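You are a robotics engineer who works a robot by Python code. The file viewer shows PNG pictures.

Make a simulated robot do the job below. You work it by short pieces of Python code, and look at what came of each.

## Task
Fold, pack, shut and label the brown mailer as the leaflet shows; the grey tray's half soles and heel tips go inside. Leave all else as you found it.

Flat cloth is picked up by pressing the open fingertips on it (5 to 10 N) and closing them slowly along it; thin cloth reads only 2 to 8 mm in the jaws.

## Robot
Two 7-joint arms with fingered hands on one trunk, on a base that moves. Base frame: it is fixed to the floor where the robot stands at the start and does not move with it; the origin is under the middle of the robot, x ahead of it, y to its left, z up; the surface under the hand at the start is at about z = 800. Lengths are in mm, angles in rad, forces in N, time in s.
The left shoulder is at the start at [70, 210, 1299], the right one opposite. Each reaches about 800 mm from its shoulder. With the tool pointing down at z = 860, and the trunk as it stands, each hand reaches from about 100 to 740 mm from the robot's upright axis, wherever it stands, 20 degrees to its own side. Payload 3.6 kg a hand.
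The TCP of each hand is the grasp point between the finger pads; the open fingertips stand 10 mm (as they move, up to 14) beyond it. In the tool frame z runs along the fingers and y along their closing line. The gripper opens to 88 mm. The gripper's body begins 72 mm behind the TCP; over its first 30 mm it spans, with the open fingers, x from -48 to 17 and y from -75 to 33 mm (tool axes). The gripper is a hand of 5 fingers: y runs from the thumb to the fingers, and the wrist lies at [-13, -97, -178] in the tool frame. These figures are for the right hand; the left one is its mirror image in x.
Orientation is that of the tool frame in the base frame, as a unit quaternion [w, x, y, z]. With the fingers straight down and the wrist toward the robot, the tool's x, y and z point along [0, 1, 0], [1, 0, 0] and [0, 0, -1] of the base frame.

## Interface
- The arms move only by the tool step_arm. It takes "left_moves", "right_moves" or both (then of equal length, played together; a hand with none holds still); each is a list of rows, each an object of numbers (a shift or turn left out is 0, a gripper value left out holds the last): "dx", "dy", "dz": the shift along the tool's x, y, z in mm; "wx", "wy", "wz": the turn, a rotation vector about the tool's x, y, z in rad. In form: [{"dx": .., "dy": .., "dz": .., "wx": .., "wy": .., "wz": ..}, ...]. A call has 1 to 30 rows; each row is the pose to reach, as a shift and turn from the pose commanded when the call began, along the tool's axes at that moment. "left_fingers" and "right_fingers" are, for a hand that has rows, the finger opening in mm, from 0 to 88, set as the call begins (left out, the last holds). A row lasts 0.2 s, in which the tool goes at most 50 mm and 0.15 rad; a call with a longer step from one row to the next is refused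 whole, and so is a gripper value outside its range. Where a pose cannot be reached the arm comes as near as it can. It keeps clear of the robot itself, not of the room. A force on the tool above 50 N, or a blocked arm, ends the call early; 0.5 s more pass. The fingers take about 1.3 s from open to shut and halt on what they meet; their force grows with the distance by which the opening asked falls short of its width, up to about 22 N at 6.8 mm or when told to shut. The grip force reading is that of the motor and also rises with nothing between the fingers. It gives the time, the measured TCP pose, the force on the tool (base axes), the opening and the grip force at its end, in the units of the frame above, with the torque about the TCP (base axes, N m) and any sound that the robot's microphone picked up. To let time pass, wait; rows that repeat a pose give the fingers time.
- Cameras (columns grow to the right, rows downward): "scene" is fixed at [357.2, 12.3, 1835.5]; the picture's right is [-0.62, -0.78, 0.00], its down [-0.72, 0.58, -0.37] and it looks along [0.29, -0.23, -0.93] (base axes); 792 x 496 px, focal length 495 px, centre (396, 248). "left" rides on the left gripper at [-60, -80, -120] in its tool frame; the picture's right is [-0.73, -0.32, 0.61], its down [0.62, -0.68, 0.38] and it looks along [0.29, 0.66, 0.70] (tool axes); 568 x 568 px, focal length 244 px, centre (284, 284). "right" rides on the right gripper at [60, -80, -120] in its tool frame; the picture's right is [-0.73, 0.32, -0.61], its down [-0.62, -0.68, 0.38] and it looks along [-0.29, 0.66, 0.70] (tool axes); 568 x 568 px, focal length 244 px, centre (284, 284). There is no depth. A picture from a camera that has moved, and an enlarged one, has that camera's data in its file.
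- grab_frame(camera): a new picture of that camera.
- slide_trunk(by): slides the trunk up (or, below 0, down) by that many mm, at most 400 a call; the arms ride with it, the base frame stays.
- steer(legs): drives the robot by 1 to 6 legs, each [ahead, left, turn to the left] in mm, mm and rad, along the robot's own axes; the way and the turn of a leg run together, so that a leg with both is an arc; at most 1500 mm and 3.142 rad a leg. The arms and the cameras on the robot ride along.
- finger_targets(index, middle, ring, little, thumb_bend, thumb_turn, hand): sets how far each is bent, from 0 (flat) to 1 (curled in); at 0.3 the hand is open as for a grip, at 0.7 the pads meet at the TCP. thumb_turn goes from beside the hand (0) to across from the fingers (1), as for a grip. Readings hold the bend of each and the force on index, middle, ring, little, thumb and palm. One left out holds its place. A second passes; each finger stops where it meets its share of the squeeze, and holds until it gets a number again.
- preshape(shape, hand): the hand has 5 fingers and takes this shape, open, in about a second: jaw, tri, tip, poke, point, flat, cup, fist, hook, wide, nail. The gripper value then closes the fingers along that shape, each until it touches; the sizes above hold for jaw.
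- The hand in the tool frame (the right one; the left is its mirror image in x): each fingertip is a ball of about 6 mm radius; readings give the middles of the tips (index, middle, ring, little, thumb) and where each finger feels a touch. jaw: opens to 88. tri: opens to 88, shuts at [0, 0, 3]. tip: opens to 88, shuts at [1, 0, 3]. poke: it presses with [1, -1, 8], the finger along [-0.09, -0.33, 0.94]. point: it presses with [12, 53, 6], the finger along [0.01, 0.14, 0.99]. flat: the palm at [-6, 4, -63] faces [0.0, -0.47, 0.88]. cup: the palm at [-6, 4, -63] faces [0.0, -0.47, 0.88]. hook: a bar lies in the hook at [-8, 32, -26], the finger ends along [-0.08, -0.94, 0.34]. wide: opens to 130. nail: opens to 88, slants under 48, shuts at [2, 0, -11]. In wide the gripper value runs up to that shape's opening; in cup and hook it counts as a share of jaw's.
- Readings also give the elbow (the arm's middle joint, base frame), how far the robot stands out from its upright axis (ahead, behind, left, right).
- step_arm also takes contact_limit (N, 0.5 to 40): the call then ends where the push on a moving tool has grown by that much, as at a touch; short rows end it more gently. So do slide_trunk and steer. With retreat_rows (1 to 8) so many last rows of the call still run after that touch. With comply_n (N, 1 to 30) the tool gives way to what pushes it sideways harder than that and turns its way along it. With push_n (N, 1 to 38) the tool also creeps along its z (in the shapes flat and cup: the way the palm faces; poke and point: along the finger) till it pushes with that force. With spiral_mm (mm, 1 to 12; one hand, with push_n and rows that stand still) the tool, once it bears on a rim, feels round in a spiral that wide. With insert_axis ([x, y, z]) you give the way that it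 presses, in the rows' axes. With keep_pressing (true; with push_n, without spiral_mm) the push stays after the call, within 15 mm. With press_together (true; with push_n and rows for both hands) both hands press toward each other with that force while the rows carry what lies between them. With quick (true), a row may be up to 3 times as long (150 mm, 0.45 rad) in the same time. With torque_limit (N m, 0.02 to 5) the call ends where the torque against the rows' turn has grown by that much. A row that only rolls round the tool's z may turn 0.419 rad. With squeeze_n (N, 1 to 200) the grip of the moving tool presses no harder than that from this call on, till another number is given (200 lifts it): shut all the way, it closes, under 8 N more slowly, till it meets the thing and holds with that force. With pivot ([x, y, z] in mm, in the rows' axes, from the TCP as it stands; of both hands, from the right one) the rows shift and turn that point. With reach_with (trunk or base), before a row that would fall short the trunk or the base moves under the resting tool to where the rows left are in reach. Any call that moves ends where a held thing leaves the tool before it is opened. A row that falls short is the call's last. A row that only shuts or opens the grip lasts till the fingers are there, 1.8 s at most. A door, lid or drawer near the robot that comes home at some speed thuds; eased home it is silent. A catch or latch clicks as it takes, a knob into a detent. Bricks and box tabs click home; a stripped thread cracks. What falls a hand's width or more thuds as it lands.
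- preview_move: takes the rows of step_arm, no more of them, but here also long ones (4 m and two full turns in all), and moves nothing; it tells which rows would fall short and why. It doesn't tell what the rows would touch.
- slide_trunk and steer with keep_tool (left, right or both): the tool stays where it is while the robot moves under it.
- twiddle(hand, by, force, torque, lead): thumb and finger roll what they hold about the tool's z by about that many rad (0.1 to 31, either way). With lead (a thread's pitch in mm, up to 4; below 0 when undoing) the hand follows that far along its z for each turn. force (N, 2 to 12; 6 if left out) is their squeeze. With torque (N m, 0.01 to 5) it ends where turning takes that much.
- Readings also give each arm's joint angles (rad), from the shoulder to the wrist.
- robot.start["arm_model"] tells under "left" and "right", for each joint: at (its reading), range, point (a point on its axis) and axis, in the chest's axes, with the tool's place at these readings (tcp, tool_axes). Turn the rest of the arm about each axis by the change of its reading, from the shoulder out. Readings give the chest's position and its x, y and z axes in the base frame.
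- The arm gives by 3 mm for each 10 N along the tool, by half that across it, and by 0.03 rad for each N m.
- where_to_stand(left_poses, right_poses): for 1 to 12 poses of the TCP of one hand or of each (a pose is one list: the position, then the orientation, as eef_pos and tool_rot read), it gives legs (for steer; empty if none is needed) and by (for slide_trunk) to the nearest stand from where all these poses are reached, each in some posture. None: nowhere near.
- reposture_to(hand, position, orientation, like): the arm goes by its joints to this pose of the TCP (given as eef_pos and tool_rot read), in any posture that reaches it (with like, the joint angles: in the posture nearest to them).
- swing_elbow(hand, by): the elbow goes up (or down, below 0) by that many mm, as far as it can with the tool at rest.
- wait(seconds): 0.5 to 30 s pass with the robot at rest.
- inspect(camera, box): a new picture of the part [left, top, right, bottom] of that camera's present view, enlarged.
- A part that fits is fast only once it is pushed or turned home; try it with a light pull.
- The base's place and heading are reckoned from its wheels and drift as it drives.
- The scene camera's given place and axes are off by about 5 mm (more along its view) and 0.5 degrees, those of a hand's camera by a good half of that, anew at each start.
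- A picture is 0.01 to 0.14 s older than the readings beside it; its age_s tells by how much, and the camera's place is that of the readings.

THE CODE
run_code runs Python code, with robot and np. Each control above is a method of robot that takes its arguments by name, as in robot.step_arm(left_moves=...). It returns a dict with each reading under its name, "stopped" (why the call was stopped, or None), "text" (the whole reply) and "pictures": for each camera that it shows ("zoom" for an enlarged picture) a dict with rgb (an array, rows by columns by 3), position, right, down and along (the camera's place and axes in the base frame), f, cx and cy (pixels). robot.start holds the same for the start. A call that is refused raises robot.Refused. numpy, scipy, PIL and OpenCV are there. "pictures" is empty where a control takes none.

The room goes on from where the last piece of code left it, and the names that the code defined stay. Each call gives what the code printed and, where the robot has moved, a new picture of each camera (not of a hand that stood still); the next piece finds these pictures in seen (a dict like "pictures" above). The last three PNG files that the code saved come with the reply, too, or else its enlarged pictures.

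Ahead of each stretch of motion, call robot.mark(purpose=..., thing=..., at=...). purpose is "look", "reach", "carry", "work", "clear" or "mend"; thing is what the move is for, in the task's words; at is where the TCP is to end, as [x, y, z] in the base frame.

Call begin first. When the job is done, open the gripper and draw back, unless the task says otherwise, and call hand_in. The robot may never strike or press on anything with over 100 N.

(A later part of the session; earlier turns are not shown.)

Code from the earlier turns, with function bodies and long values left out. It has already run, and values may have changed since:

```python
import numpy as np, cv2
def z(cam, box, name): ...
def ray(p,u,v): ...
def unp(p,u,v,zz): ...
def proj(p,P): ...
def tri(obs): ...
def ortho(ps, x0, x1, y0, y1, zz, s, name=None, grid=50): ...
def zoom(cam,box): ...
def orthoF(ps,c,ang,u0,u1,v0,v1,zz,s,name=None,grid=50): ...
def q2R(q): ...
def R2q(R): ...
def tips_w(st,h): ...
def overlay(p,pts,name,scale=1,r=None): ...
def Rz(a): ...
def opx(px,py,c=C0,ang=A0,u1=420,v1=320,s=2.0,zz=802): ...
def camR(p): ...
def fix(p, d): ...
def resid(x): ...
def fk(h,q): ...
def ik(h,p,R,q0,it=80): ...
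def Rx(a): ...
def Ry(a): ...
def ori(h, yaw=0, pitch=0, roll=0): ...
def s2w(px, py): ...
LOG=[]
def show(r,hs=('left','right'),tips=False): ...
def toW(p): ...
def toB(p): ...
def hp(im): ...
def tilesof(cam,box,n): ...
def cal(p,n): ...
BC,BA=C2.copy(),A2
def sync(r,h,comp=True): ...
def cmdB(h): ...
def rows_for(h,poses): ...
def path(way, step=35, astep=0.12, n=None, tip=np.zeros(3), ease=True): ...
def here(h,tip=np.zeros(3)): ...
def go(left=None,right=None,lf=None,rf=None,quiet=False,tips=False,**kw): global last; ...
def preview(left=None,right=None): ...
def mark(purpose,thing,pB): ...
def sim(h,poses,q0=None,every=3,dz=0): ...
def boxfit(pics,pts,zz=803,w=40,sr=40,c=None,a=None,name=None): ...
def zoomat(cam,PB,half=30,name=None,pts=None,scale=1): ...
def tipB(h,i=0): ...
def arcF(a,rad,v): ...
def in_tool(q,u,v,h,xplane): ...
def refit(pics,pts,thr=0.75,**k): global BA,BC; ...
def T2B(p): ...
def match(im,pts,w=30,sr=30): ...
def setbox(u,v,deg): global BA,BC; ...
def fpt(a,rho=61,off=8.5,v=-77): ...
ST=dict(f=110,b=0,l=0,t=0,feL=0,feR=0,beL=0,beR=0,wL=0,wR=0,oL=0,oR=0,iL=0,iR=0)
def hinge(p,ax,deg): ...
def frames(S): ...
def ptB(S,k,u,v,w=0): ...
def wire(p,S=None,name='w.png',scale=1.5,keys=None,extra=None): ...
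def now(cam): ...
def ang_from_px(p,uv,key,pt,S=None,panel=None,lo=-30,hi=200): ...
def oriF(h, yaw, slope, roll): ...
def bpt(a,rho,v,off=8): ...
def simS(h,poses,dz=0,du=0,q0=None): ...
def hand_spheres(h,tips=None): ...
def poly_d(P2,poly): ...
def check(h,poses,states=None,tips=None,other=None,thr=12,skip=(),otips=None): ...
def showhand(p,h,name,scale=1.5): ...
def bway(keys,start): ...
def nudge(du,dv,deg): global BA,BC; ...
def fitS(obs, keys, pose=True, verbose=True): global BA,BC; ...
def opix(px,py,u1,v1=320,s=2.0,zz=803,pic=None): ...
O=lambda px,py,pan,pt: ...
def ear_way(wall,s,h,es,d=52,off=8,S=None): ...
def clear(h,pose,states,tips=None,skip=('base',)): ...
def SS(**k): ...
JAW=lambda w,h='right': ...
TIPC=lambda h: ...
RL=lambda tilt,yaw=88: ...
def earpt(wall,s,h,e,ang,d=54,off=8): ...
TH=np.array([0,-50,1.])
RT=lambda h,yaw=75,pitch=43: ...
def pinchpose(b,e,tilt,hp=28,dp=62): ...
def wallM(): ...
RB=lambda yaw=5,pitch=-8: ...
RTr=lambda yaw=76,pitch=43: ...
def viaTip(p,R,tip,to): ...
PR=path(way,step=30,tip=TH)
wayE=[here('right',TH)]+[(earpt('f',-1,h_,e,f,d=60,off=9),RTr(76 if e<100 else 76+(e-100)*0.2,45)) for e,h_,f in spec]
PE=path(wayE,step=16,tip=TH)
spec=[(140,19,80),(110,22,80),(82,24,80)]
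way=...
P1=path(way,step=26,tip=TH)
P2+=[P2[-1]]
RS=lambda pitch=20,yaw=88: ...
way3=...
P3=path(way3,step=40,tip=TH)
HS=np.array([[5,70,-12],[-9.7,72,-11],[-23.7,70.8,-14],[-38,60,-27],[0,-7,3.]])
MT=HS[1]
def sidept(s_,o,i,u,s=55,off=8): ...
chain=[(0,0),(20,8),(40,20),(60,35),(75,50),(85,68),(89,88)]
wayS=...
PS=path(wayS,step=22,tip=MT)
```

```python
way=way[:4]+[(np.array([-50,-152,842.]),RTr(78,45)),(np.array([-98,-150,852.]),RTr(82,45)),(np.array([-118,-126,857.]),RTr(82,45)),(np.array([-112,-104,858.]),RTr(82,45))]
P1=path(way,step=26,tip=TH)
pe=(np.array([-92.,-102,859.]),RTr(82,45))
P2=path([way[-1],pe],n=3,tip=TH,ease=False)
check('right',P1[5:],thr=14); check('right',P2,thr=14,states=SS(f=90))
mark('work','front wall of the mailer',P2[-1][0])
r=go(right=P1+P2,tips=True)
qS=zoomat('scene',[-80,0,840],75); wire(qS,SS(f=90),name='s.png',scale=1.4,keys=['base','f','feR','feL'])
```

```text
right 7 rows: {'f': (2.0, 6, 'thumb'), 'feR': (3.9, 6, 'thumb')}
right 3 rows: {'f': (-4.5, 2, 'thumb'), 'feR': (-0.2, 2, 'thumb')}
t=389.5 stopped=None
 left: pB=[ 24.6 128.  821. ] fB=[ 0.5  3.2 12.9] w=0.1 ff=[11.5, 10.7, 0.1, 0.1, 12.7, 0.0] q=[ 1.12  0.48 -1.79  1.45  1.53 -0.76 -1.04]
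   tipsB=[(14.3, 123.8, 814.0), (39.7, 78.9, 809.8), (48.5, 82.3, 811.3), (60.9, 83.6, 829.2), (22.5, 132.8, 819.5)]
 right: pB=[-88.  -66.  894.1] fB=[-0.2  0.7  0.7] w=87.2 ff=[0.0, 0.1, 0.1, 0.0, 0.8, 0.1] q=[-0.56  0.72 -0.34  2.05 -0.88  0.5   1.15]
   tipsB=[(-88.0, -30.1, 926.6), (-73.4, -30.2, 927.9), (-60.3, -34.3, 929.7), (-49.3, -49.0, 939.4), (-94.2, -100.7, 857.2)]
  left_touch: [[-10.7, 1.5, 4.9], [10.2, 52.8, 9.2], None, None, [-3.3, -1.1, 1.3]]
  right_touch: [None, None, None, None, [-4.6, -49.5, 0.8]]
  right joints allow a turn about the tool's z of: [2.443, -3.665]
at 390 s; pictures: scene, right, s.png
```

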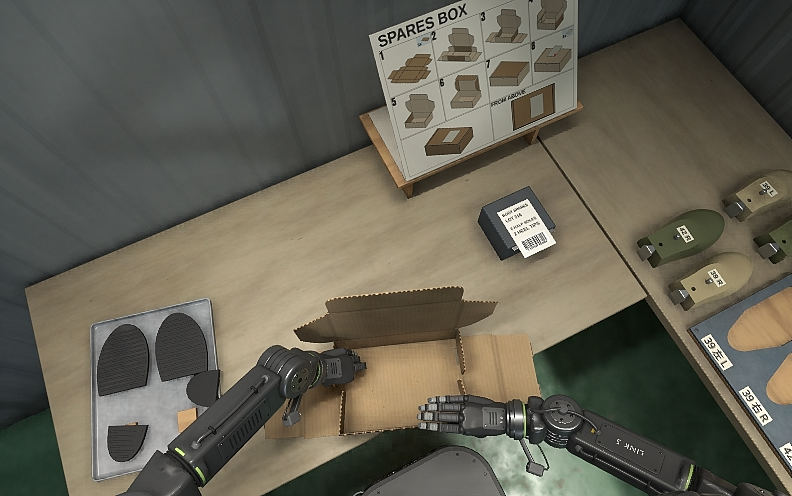

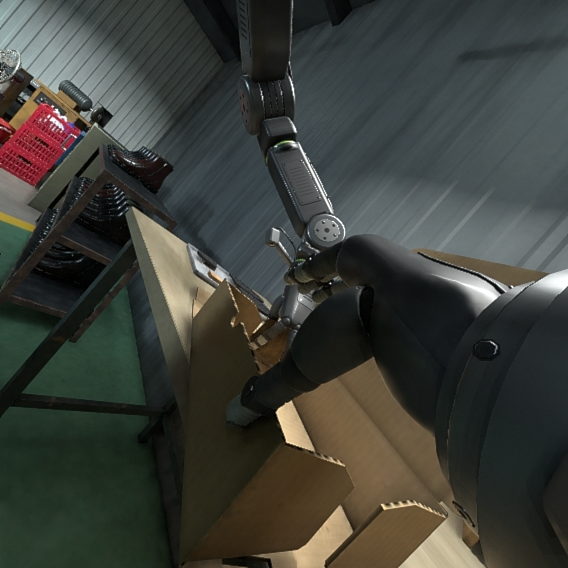

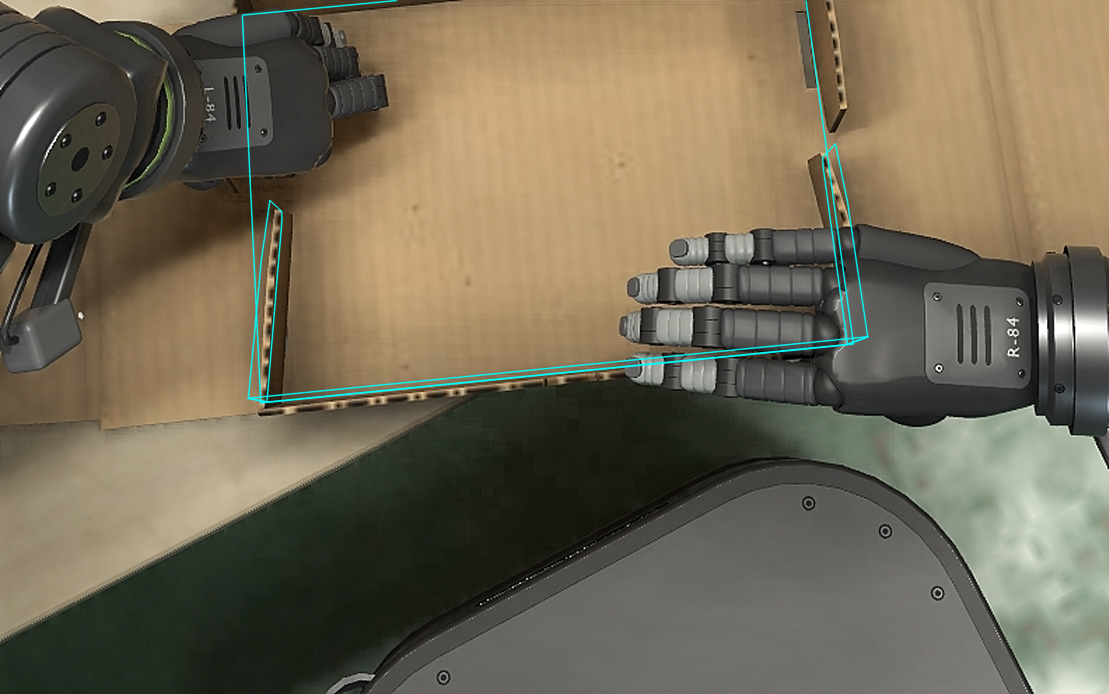

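```python
ST.update(feR=95,f=85)
p0,R0_=here('right',TH)
P2=[(cmdB('right')[0]+[2.5,0,0],R0_),(cmdB('right')[0]+[5,0,0],R0_),(cmdB('right')[0]+[5,0,0],R0_)]
way3=[(p0+[5,0,0],R0_),(np.array([-106,-110,858.]),RTr(83,45)),(np.array([-108,-175,856.]),RTr(85,42)),(np.array([-75,-330,825.]),RS(30)),(np.array([-38,-425,760.]),RS(20))]
P3=path(way3,step=40,tip=TH)
check('right',P3,thr=20); check('right',P3[-1:],tips=HS,thr=40); print(P3[-1][0]+P3[-1][1]@MT); preview(right=P2+P3)
mark('reach','right side wall of the mailer',P3[-1][0])
r=go(right=P2+P3,quiet=True)
last=robot.finger_targets(hand='right',index=0.12,middle=0.14,ring=0.12,little=0.12,thumb_bend=0.68,thumb_turn=1.0); LOG.append(last['text']); show(last,tips=True); print(last['right_fingertips'],last['right_bend'],cmdB('right')[0])
sc=tilesof('scene',[240,270,600,470],(2,1))
orthoF(sc,BC,BA,-150,150,-340,300,803,2.0,'o.png'); wire(now('right'),name='r.png')
```

```text
right 12 rows: {'f': (5.8, 0, 'thumb'), 'feR': (5.8, 0, 'thumb')}
right 1 rows: {'iR': (36.4, 0, 'middle tip')}
[ -24.448 -314.868  813.003]
every row is in reach
right fingertips at the last pose, as now bent (base frame): [[239.0, -311.0, 791.0], [251.0, -317.0, 791.0], [262.0, -326.0, 794.0], [269.0, -339.0, 809.0], [188.0, -390.0, 758.0]]
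t=394.5 stopped=None
 left: pB=[ 24.7 127.6 821.1] fB=[ 0.4  3.5 13. ] w=0.1 ff=[11.4, 11.1, 0.0, 0.0, 13.0, 0.0] q=[ 1.12  0.48 -1.79  1.45  1.53 -0.76 -1.04]
   tipsB=[(14.3, 123.4, 814.1), (39.1, 78.4, 809.1), (48.4, 81.8, 811.4), (60.9, 83.1, 829.2), (22.6, 132.4, 819.6)]
 right: pB=[ -39.  -377.7  777.7] fB=[ 0.4  0.4 -1.1] w=55.9 ff=[0.0, 0.0, 0.0, 0.0, 0.0, 0.0] q=[-0.65  0.98 -0.04  1.32 -0.74  1.09  0.88]
   tipsB=[(-43.7, -320.3, 802.3), (-27.6, -310.6, 806.1), (-11.3, -315.1, 811.2), (3.5, -332.8, 820.1), (-38.6, -384.5, 772.3)]
  left_mean force: [2.46, 2.35, 13.32]
  left_touch: [[-11.6, 2.2, 5.3], [9.4, 52.7, 8.4], None, None, [-2.5, -0.6, 1.2]]
  right_mean force: [-0.04, 0.15, 0.16]
[[6.7, 62.2, -3.4], [-9.1, 73.1, -3.5], [-25.5, 71.2, -9.6], [-40.9, 58.1, -23.9], [-0.6, -8.2, 2.7]] [0.19, 0.14, 0.12, 0.11, 0.74, 1.0] [ -36.372 -378.386  778.041]
at 394 s; pictures: scene, right, o.png, r.png
```

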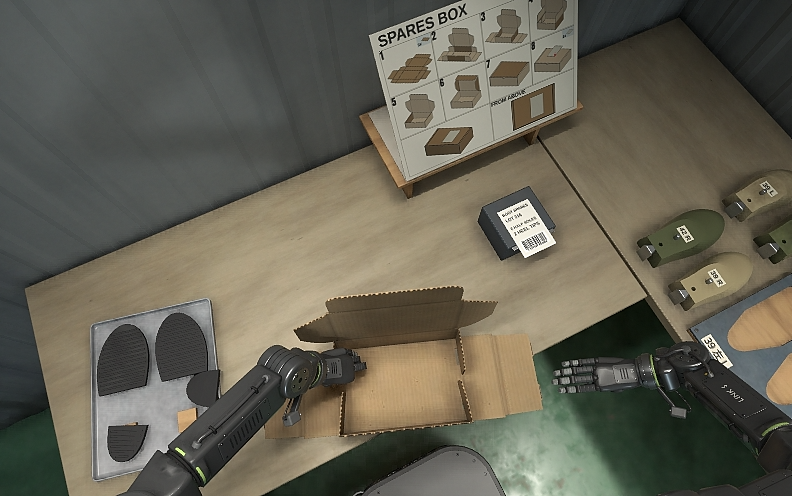

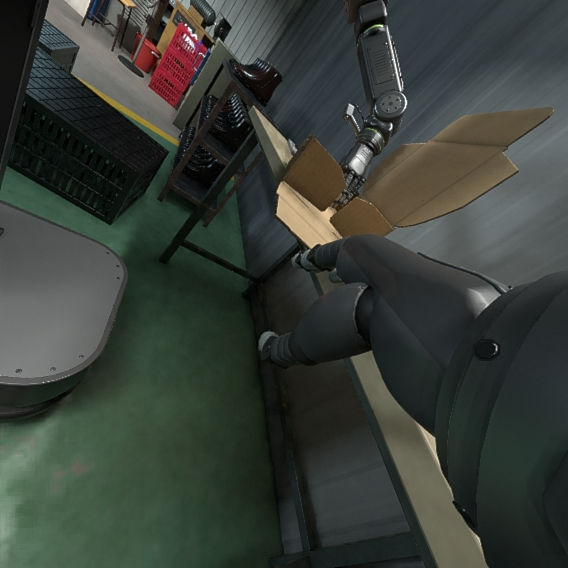

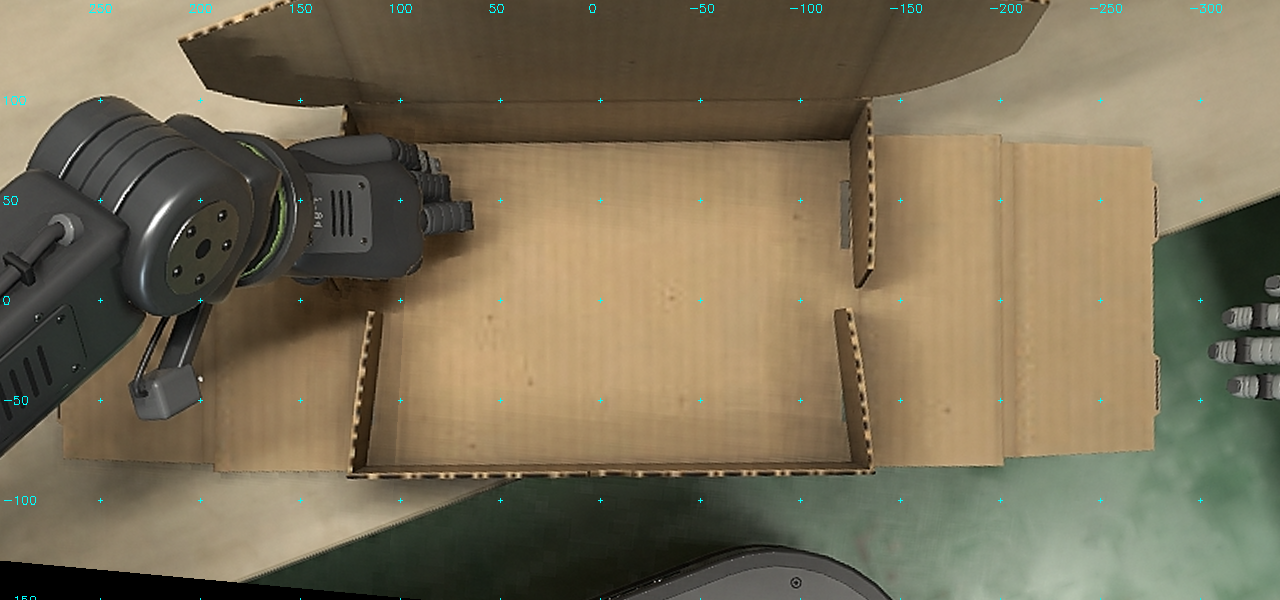

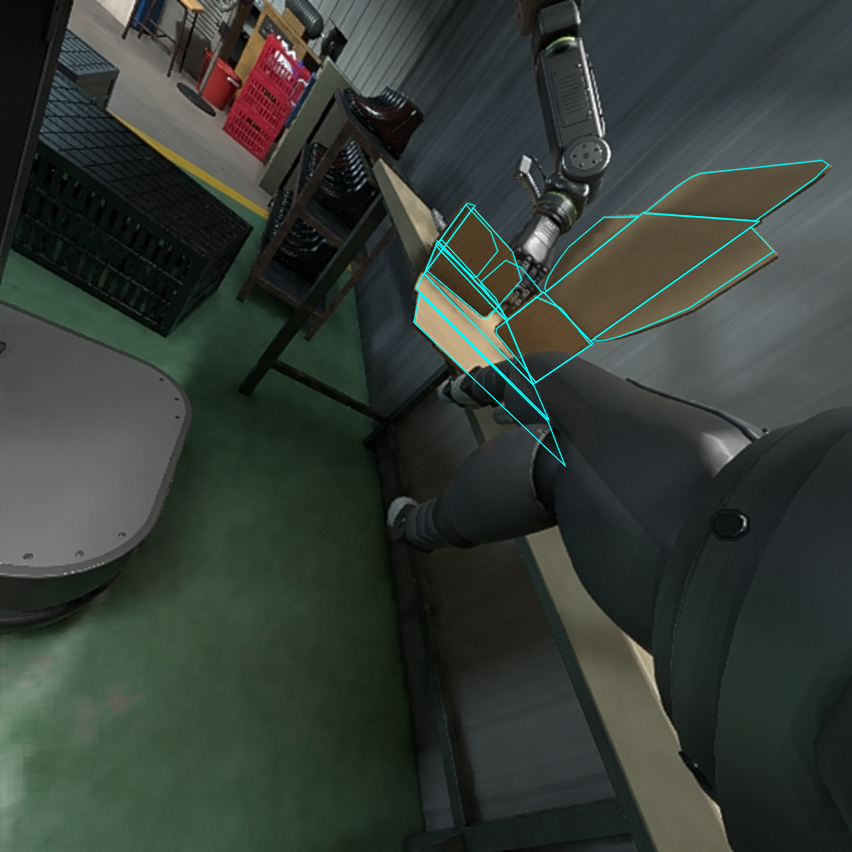

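```python
nudge(-1,-4.4,0.47); ST.update(f=86)
MT=np.array([-9.1,73,-3.5]); HS=np.array([[6.7,70,-8],[-9.1,73,-3.5],[-25.5,71.2,-9.6],[-40.9,58,-24],[-0.6,-8.2,2.7]])
sync(last,'right')
wayS=[here('right',MT),(np.array([-26,-292,778.]),RS()),(np.array([-24,-256,778.]),RS())]
P1=path(wayS,step=20,tip=MT)
wayS2=[wayS[-1]]+[(sidept(-1,o,i,-24+o/5,s=53),RS()) for o,i in [(3,1),(20,8),(40,20),(60,35)]]
P2=path(wayS2,step=18,tip=MT)
check('right',P1,tips=HS,thr=25); check('right',P2,tips=HS,skip=('iR','sR','oR'),thr=25); preview(right=P1+P2)
mark('work','right side wall of the mailer',P2[-1][0])
r=go(right=P1+P2,tips=True)
wire(now('scene'),SS(oR=60,iR=35),name='s.png',scale=1.6); wire(now('right'),SS(oR=60,iR=35),name='r.png'); wire(now('left'),SS(oR=60,iR=35),name='l.png')
```

```text
box in table frame [-147.2  -48.2] -20.13
right 5 rows: {'table': (17.1, 4, 'little tip'), 'iR': (-1.1, 4, 'ring')}
right 13 rows: {'table': (17.3, 0, 'little tip')}
every row is in reach
right fingertips at the last pose, as now bent (base frame): [[333.0, -192.0, 919.0], [352.0, -192.0, 922.0], [363.0, -205.0, 928.0], [366.0, -228.0, 937.0], [302.0, -248.0, 889.0]]
t=399.5 stopped=None
 left: pB=[ 26.7 131.6 821.1] fB=[ 0.6  3.6 13.3] w=0.1 ff=[11.4, 11.1, 0.0, 0.0, 12.9, 0.1] q=[ 1.12  0.48 -1.79  1.45  1.53 -0.76 -1.04]
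   tipsB=[(16.3, 127.6, 814.1), (40.8, 82.3, 809.1), (50.1, 85.7, 811.4), (62.6, 86.8, 829.2), (25.4, 135.4, 819.3)]
 right: pB=[ -21.3 -231.9  894.3] fB=[ 0.1 -1.7  0.9] w=64.2 ff=[0.0, 1.0, 0.0, 0.0, 0.0, 0.1] q=[-0.87  1.26  0.1   2.02 -0.8   0.58  1.36]
   tipsB=[(-27.0, -169.1, 925.9), (-3.0, -164.8, 926.9), (6.4, -169.1, 927.5), (21.2, -186.8, 936.5), (-21.0, -239.6, 890.0)]
  left_touch: [[-11.0, 1.6, 4.4], [8.8, 53.4, 9.4], None, None, [-2.9, -1.8, 0.6]]
  right_touch: [None, [-12.5, 81.0, -2.6], None, None, None]
  right joints allow a turn about the tool's z of: [0.524, -3.84]
at 400 s; pictures: scene, right, s.png, r.png, l.png
```

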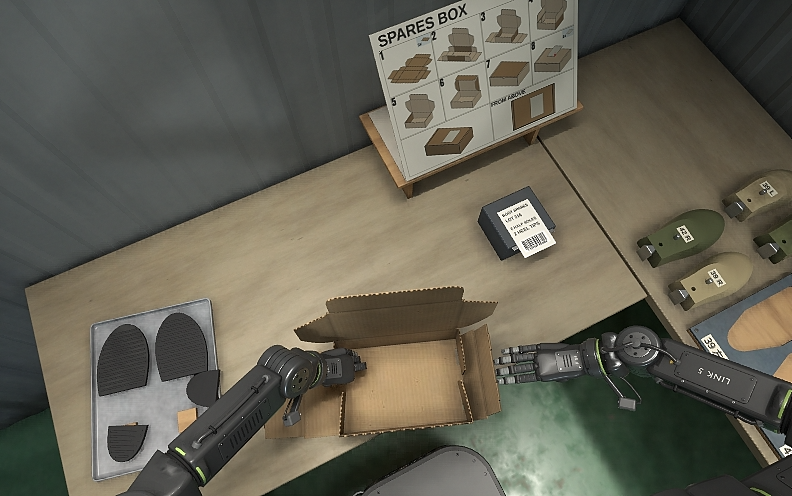

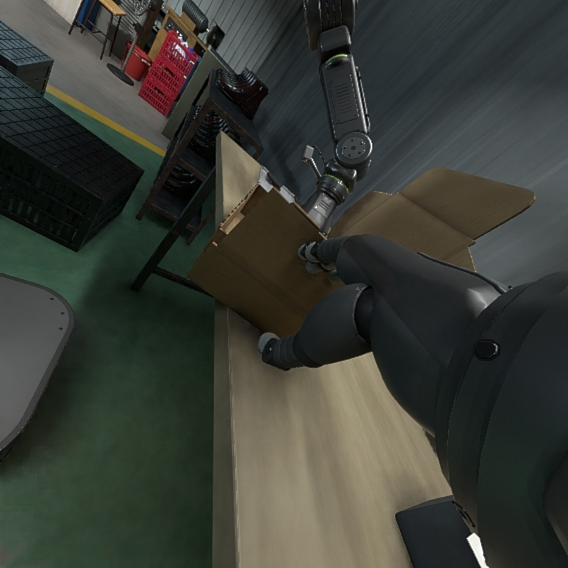

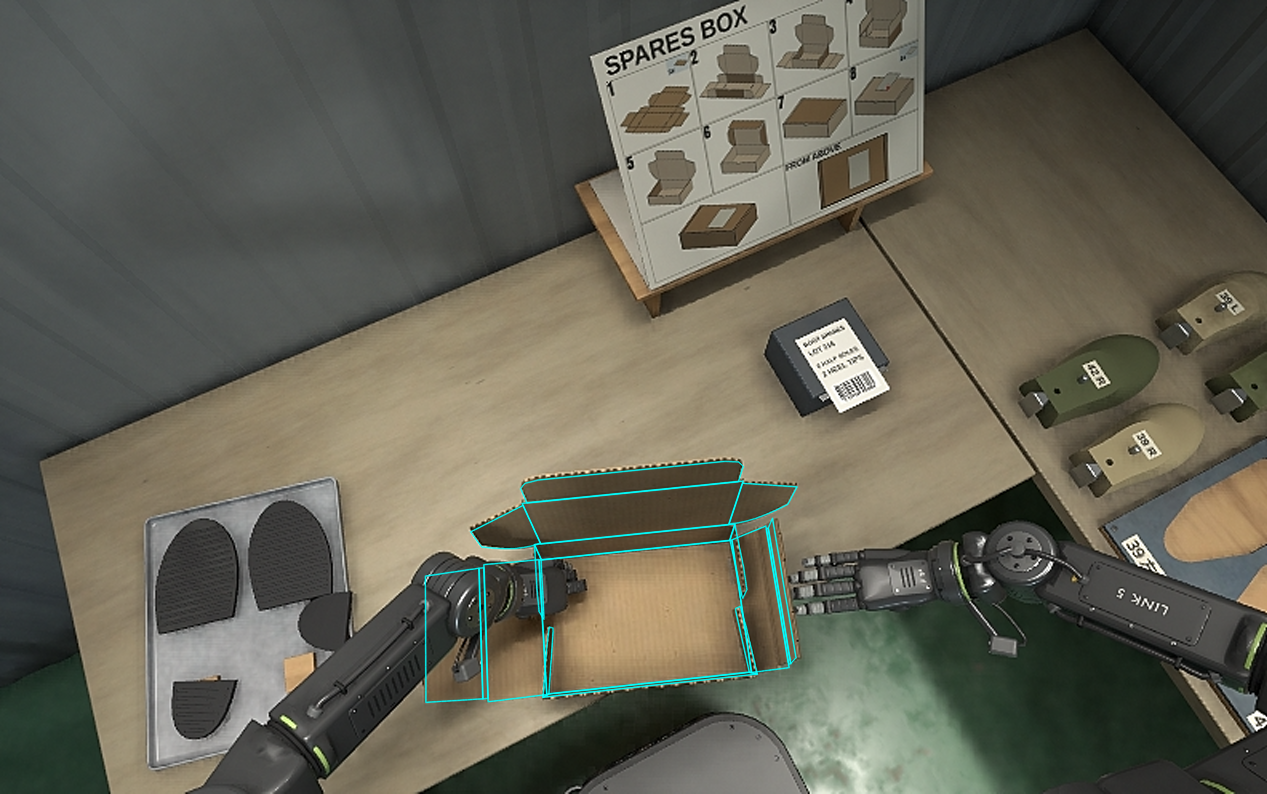

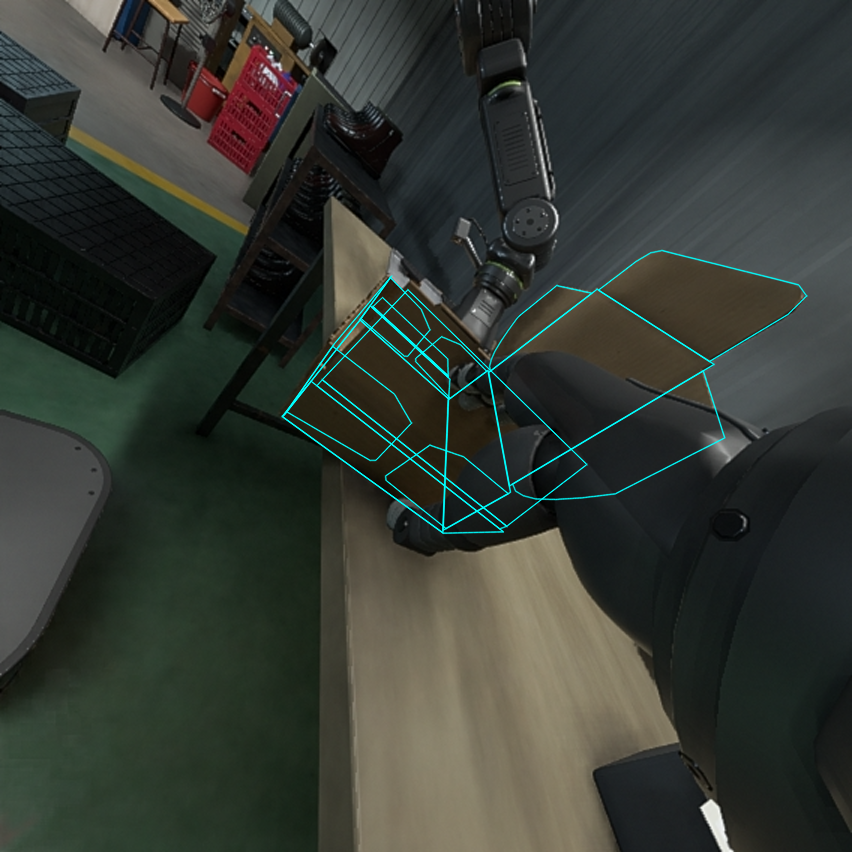

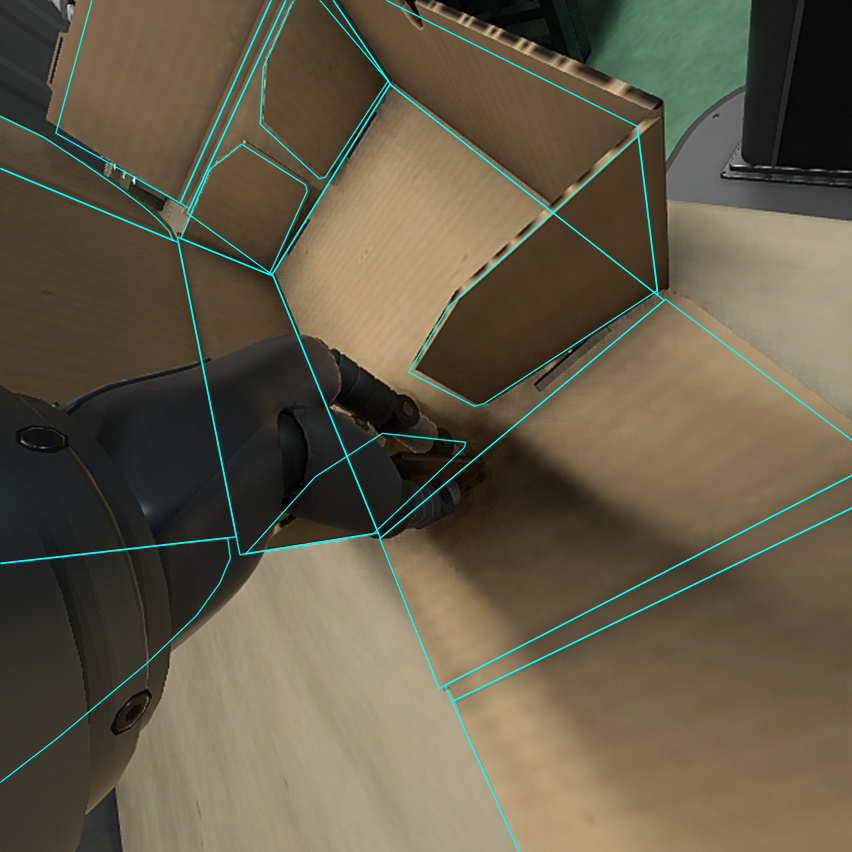

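```python
HS=np.array(last['right_fingertips']); TC_=HS[4]
pfin=np.array([-14,-135.2,846.])
wayS3=[here('right',MT)]+[(sidept(-1,o,i,-8,s=53),RS()) for o,i in [(75,50),(85,68),(89,86)]]+[viaTip(pfin,RS(),TC_,MT)]
print([w[0].round() for w in wayS3])
P3=path(wayS3,step=13,tip=MT)
check('right',P3,skip=('iR','sR','oR'),thr=25); preview(right=P3)
mark('work','right side wall of the mailer (roll the inner wall over)',P3[-1][0])
r=go(right=P3,tips=True)
S_=SS(oR=90,iR=92)
wire(now('scene'),S_,name='s.png',scale=1.6); wire(now('right'),S_,name='r.png',keys=['oR','iR','base','f']); q=zoomat('left',[20,-110,850],110); wire(q,S_,name='l.png',keys=['oR','iR','beR','feR','base'])
```

```text
[array([ -12., -166.,  923.]), array([  -8., -119.,  925.]), array([ -8., -85., 909.]), array([ -8., -71., 890.]), array([ -3., -60., 879.])]
right 13 rows: {'feR': (10.1, 12, 'thumb tip'), 'beR': (15.4, 12, 'thumb tip')}
every row is in reach
right fingertips at the last pose, as now bent (base frame): [[399.0, -103.0, 881.0], [413.0, -107.0, 875.0], [428.0, -121.0, 884.0], [431.0, -144.0, 892.0], [367.0, -165.0, 845.0]]
t=403.0 stopped=None
 left: pB=[ 26.6 131.9 821.1] fB=[ 0.8  3.2 14.2] w=0.1 ff=[11.4, 10.5, 0.0, 0.0, 13.0, 0.0] q=[ 1.12  0.48 -1.79  1.45  1.53 -0.76 -1.04]
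   tipsB=[(16.3, 127.9, 814.1), (40.5, 82.6, 809.7), (50.0, 86.0, 811.4), (62.5, 87.1, 829.3), (25.3, 135.7, 819.3)]
 right: pB=[ -11.7 -126.4  849.6] fB=[-0.7 -0.2  1.5] w=63.4 ff=[0.1, 1.6, 0.0, 0.0, 0.0, 0.0] q=[-0.14  1.07 -0.62  1.95 -1.29  0.46  1.8 ]
   tipsB=[(-16.7, -64.8, 880.7), (5.0, -60.9, 878.8), (15.9, -63.8, 883.2), (30.7, -81.6, 892.1), (-11.5, -134.1, 845.3)]
  left_touch: [[-11.2, 1.9, 4.7], [9.1, 53.5, 7.5], None, None, [-1.6, -0.8, 1.0]]
  right_touch: [None, [-15.8, 70.6, -0.6], None, None, None]
  right joints allow a turn about the tool's z of: [0.175, -4.189]
at 403 s; pictures: scene, right, s.png, r.png, l.png
```

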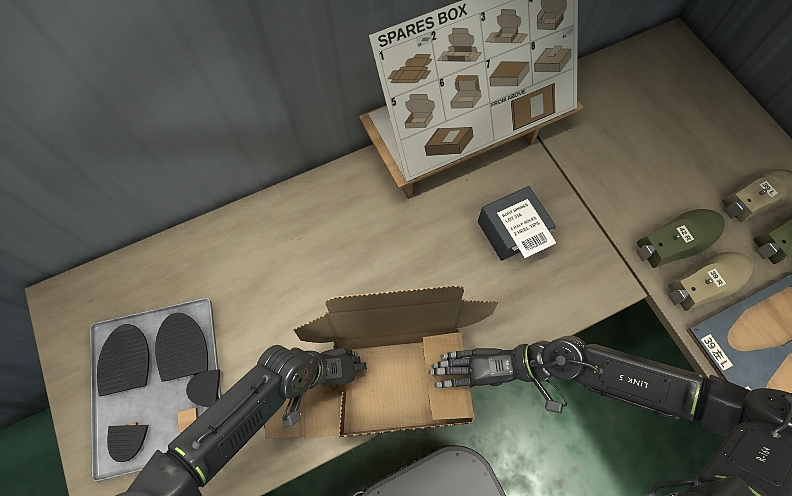

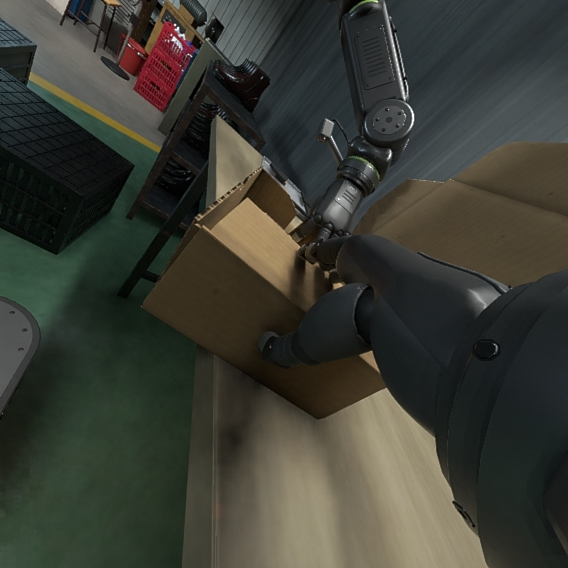

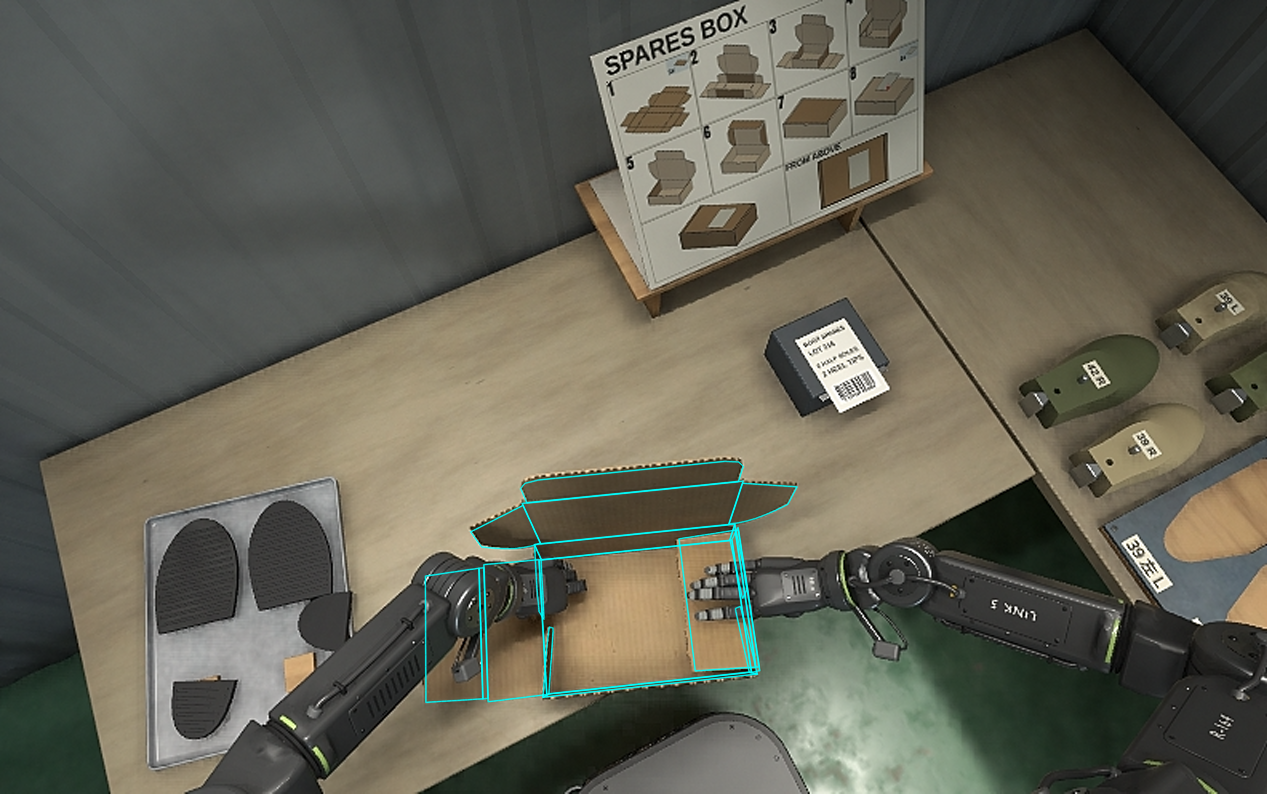

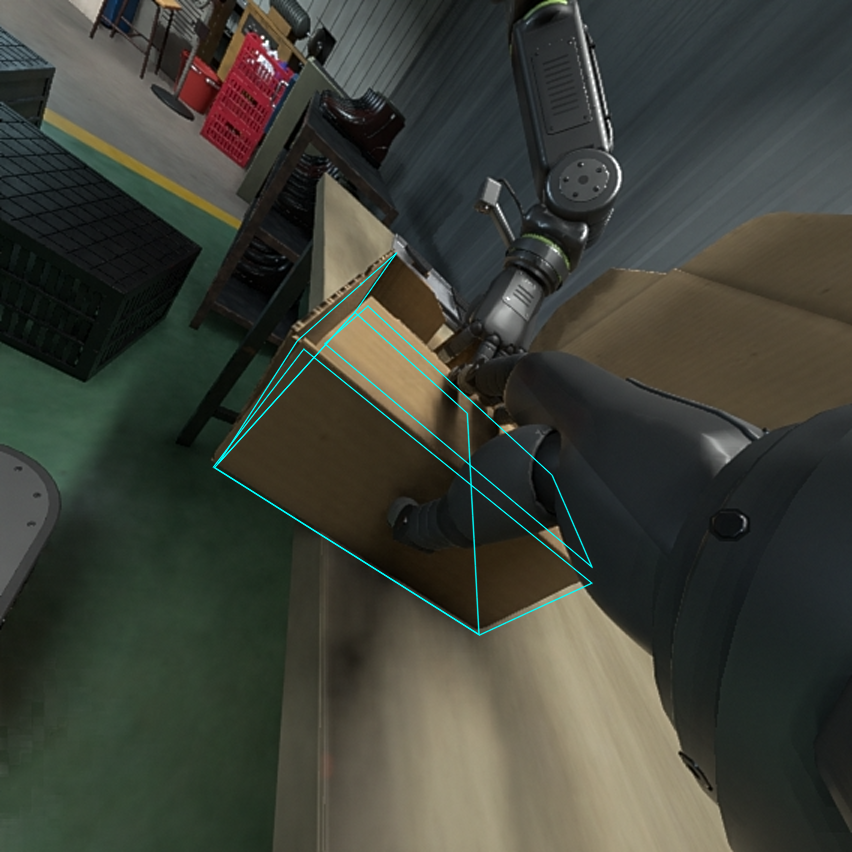

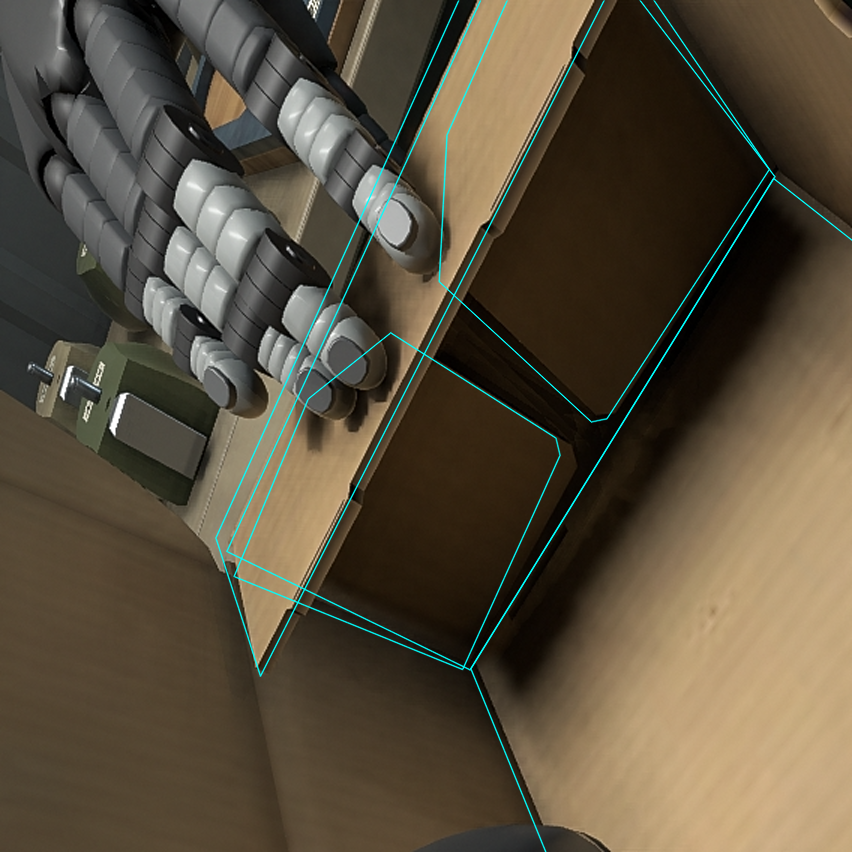

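```python
def ft(h,**k):
    global last
    last=robot.finger_targets(hand=h,**k); LOG.append(last['text']); return last
ft('right',index=0.42,middle=0.42,ring=0.42,little=0.3); show(last,tips=True)
p0,R0_=here('right',TC_)
P4=path([(p0,R0_),(p0+[0,0.5,-4],RS(4))],n=4,tip=TC_)
r=go(right=P4,tips=True)
q=zoomat('left',[20,-110,850],110); wire(q,SS(oR=90,iR=140),name='l.png',keys=['oR','iR','beR','feR','base'])
```

```text
t=404.6 stopped=None
 left: pB=[ 26.  132.3 820.2] fB=[-0.   0.9 11.8] w=0.1 ff=[11.1, 10.6, 0.0, 0.0, 12.4, 0.0] q=[ 1.12  0.48 -1.79  1.45  1.53 -0.76 -1.05]
   tipsB=[(15.6, 128.3, 813.2), (40.5, 79.9, 809.1), (49.4, 86.4, 810.7), (61.8, 87.6, 828.5), (24.7, 136.1, 818.4)]
 right: pB=[ -10.7 -125.1  851.6] fB=[0.4 4.2 3.9] w=41.4 ff=[3.2, 0.0, 2.6, 0.0, 1.3, 0.1] q=[-0.14  1.07 -0.62  1.95 -1.29  0.46  1.8 ]
   tipsB=[(-15.0, -85.9, 861.6), (-0.5, -68.9, 869.7), (12.8, -90.0, 863.3), (26.2, -88.7, 882.1), (-5.0, -139.1, 844.5)]
  left_mean force: [2.1, 1.54, 12.5]
  left_touch: [[-11.6, 2.6, 5.2], [9.4, 57.0, 7.8], None, None, [-1.5, -0.1, 0.9]]
  right_mean force: [1.57, 1.66, 3.59]
  right_touch: [[5.9, 36.6, 7.3], None, [-21.2, 35.3, 4.9], None, [-5.0, -10.7, 4.2]]
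t=406.2 stopped=stopped in row 4 (right hand): the held thing left the tool; the commanded pose is now the measured one
 left: pB=[ 27.1 131.6 821.4] fB=[0.1 1.  2.3] w=0.1 ff=[10.9, 2.4, 0.0, 0.0, 12.0, 0.0] q=[ 1.11  0.49 -1.78  1.45  1.54 -0.75 -1.06]
   tipsB=[(16.7, 127.5, 814.4), (40.2, 77.7, 810.1), (50.5, 85.6, 812.2), (63.0, 87.0, 830.0), (26.5, 135.9, 820.0)]
 right: pB=[ -10.7 -124.8  846.1] fB=[-0.4  1.7  1.5] w=38.6 ff=[0.1, 0.0, 2.1, 0.0, 0.1, 0.0] q=[ 0.03  1.1  -0.78  2.04 -1.84  0.52  2.41]
   tipsB=[(-15.9, -87.3, 847.4), (-0.5, -66.1, 852.6), (12.3, -91.3, 849.1), (26.5, -82.2, 868.9), (-7.1, -139.7, 843.0)]
  left_touch: [[-10.5, 2.6, 4.7], [8.6, 58.2, 7.8], None, None, [-1.8, 0.6, 1.9]]
  right_touch: [None, None, [-22.6, 31.6, 4.0], None, None]
  right joints allow a turn about the tool's z of: [1.047, -4.014]
  stopped in row 4 (right hand): the held thing left the tool; the commanded pose is now the measured one
at 406 s; pictures: scene, right, l.png
```

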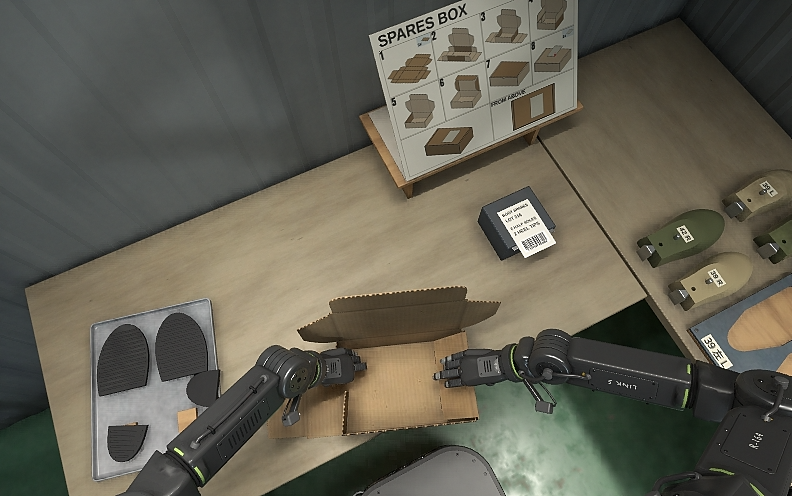

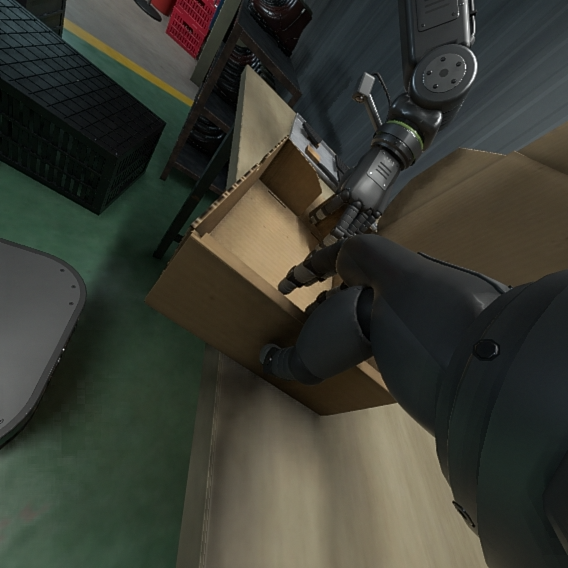

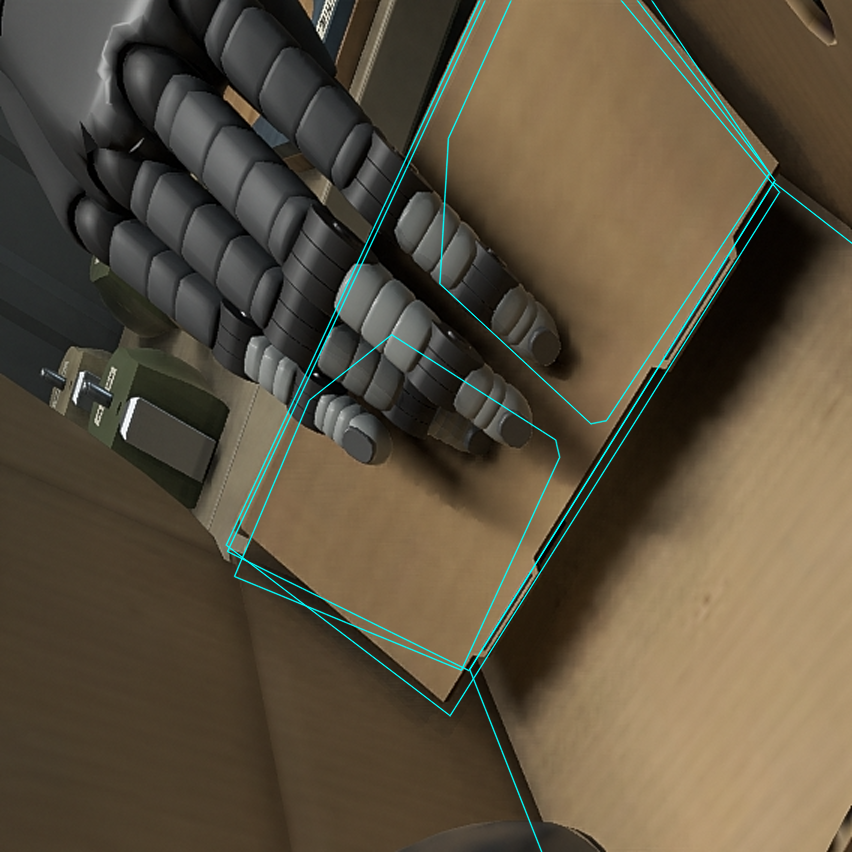

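```python
sync(last,'left')
sc=tilesof('scene',[240,270,600,470],(2,1))
orthoF(sc,BC,BA,-150,150,-340,300,803,2.0,'o.png'); wire(now('right'),SS(oR=90,iR=135),name='r.png',keys=['oR','iR','base','f'])
print(last['right_fingertips'],last['right_bend'])
```

```text
[[6.5, 37.0, 4.4], [-8.2, 59.3, 2.7], [-21.8, 34.3, 2.5], [-35.8, 46.8, -15.5], [-4.2, -15.1, 0.8]] [0.41, 0.23, 0.44, 0.32, 0.6, 1.0]
at 406 s; pictures: o.png, r.png
```

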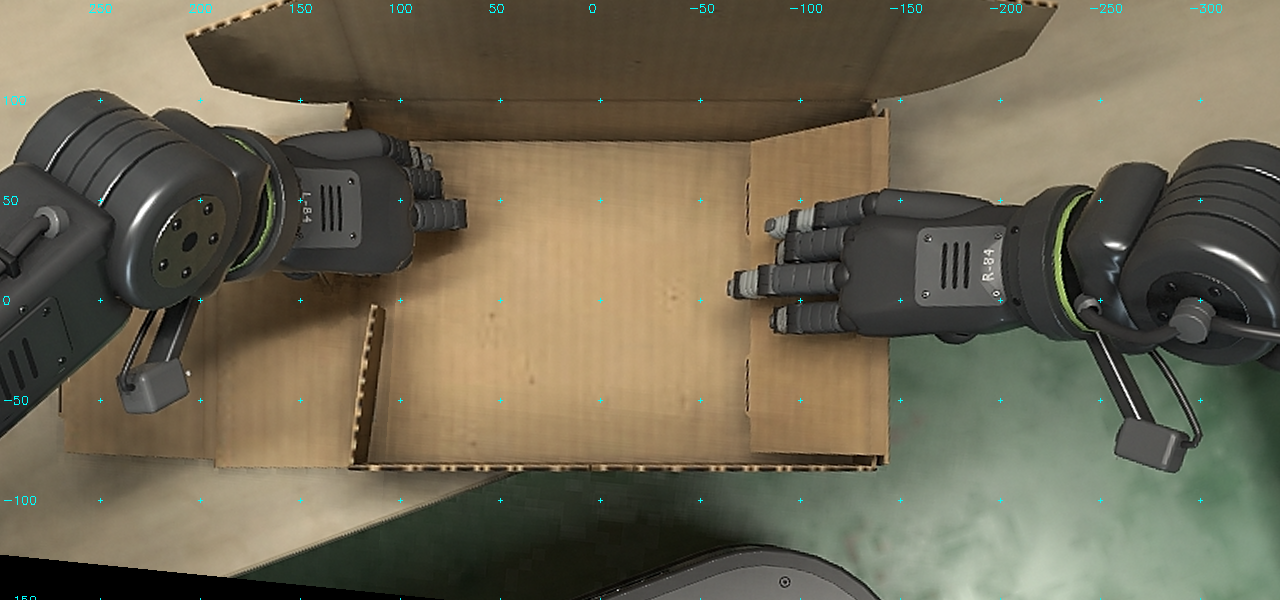

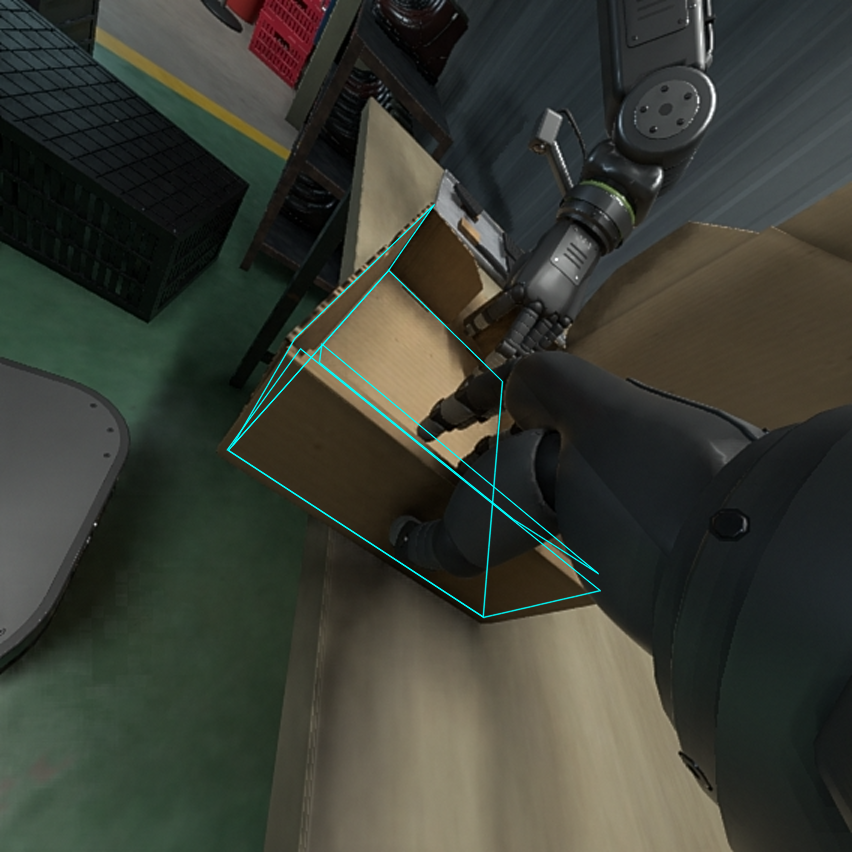

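```python
nudge(0,-4.5,0)
p,R=cmdB('left')
mark('work','right inner wall of the mailer (roll in, lock the tabs)',cmdB('right')[0])
r=go(left=[(p+[0,0,-2],R),(p+[0,0,-4],R)],quiet=True)
ft('right',index=0.8,middle=0.8,ring=0.8,little=0.6,thumb_bend=0.66); show(last,tips=True)
last=robot.wait(seconds=1); show(last,tips=True); print(last['right_fingertips'],last['right_bend'])
q=zoomat('left',[20,-110,830],110); wire(q,SS(oR=90,iR=180),name='l.png',keys=['oR','iR','base'])
```

```text
box in table frame [-148.8  -52.5] -20.13
t=408.3 stopped=None
 left: pB=[ 27.2 135.6 820.7] fB=[1.1 1.1 7.9] w=0.1 ff=[10.5, 7.3, 0.1, 0.0, 11.6, 0.0] q=[ 1.11  0.49 -1.78  1.45  1.55 -0.75 -1.07]
   tipsB=[(16.8, 131.4, 813.7), (38.6, 77.7, 809.5), (50.7, 89.6, 811.9), (63.1, 91.1, 829.8), (25.4, 138.7, 820.1)]
 right: pB=[ -10.4 -119.9  846. ] fB=[0.3 1.7 1.2] w=24.6 ff=[1.6, 1.7, 0.0, 0.0, 0.9, 0.0] q=[ 0.03  1.1  -0.78  2.03 -1.84  0.52  2.4 ]
   tipsB=[(-17.9, -104.4, 845.8), (-0.3, -105.3, 845.4), (12.6, -104.5, 849.2), (27.6, -99.9, 858.7), (2.2, -138.3, 843.3)]
  left_mean force: [1.5, 2.39, 8.62]
  left_touch: [[-10.4, 2.5, 4.9], [6.7, 62.5, 6.9], None, None, [-1.8, 1.8, 0.5]]
  right_mean force: [-0.8, -0.84, 0.99]
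  right_touch: [[8.1, 10.9, 3.5], [-9.0, 11.4, 4.6], None, None, [-13.9, -12.9, 1.2]]
t=409.3 stopped=None
 left: pB=[ 27.1 135.1 820.7] fB=[1.2 1.5 6.9] w=0.1 ff=[10.4, 7.1, 0.1, 0.0, 11.6, 0.0] q=[ 1.11  0.49 -1.78  1.44  1.55 -0.75 -1.07]
   tipsB=[(16.8, 130.9, 813.7), (38.1, 75.8, 809.9), (50.6, 89.0, 811.9), (63.0, 90.5, 829.8), (25.3, 138.2, 820.1)]
 right: pB=[ -10.5 -120.6  845.8] fB=[0.2 1.9 0.3] w=13.6 ff=[3.2, 3.3, 0.1, 0.1, 5.7, 0.0] q=[ 0.03  1.1  -0.78  2.03 -1.84  0.52  2.4 ]
   tipsB=[(-19.6, -110.7, 845.7), (-0.2, -111.1, 847.8), (12.4, -105.1, 849.0), (26.4, -104.6, 858.7), (-11.6, -136.7, 840.1)]
  left_mean force: [0.87, 0.47, 7.01]
  left_touch: [[-10.0, 1.9, 5.3], [4.9, 63.1, 7.0], None, None, [-1.7, 0.9, 0.0]]
  right_mean force: [1.29, 0.67, 0.22]
  right_touch: [[8.6, 6.7, 1.9], [-10.6, 5.9, 0.6], None, None, [0.4, -12.8, 4.6]]
[[9.4, 9.5, 1.5], [-10.0, 10.1, -0.4], [-22.4, 16.6, -0.6], [-36.4, 19.1, -9.9], [0.5, -16.8, 3.2]] [0.69, 0.69, 0.61, 0.6, 0.66, 1.0]
at 409 s; pictures: scene, right, l.png
```

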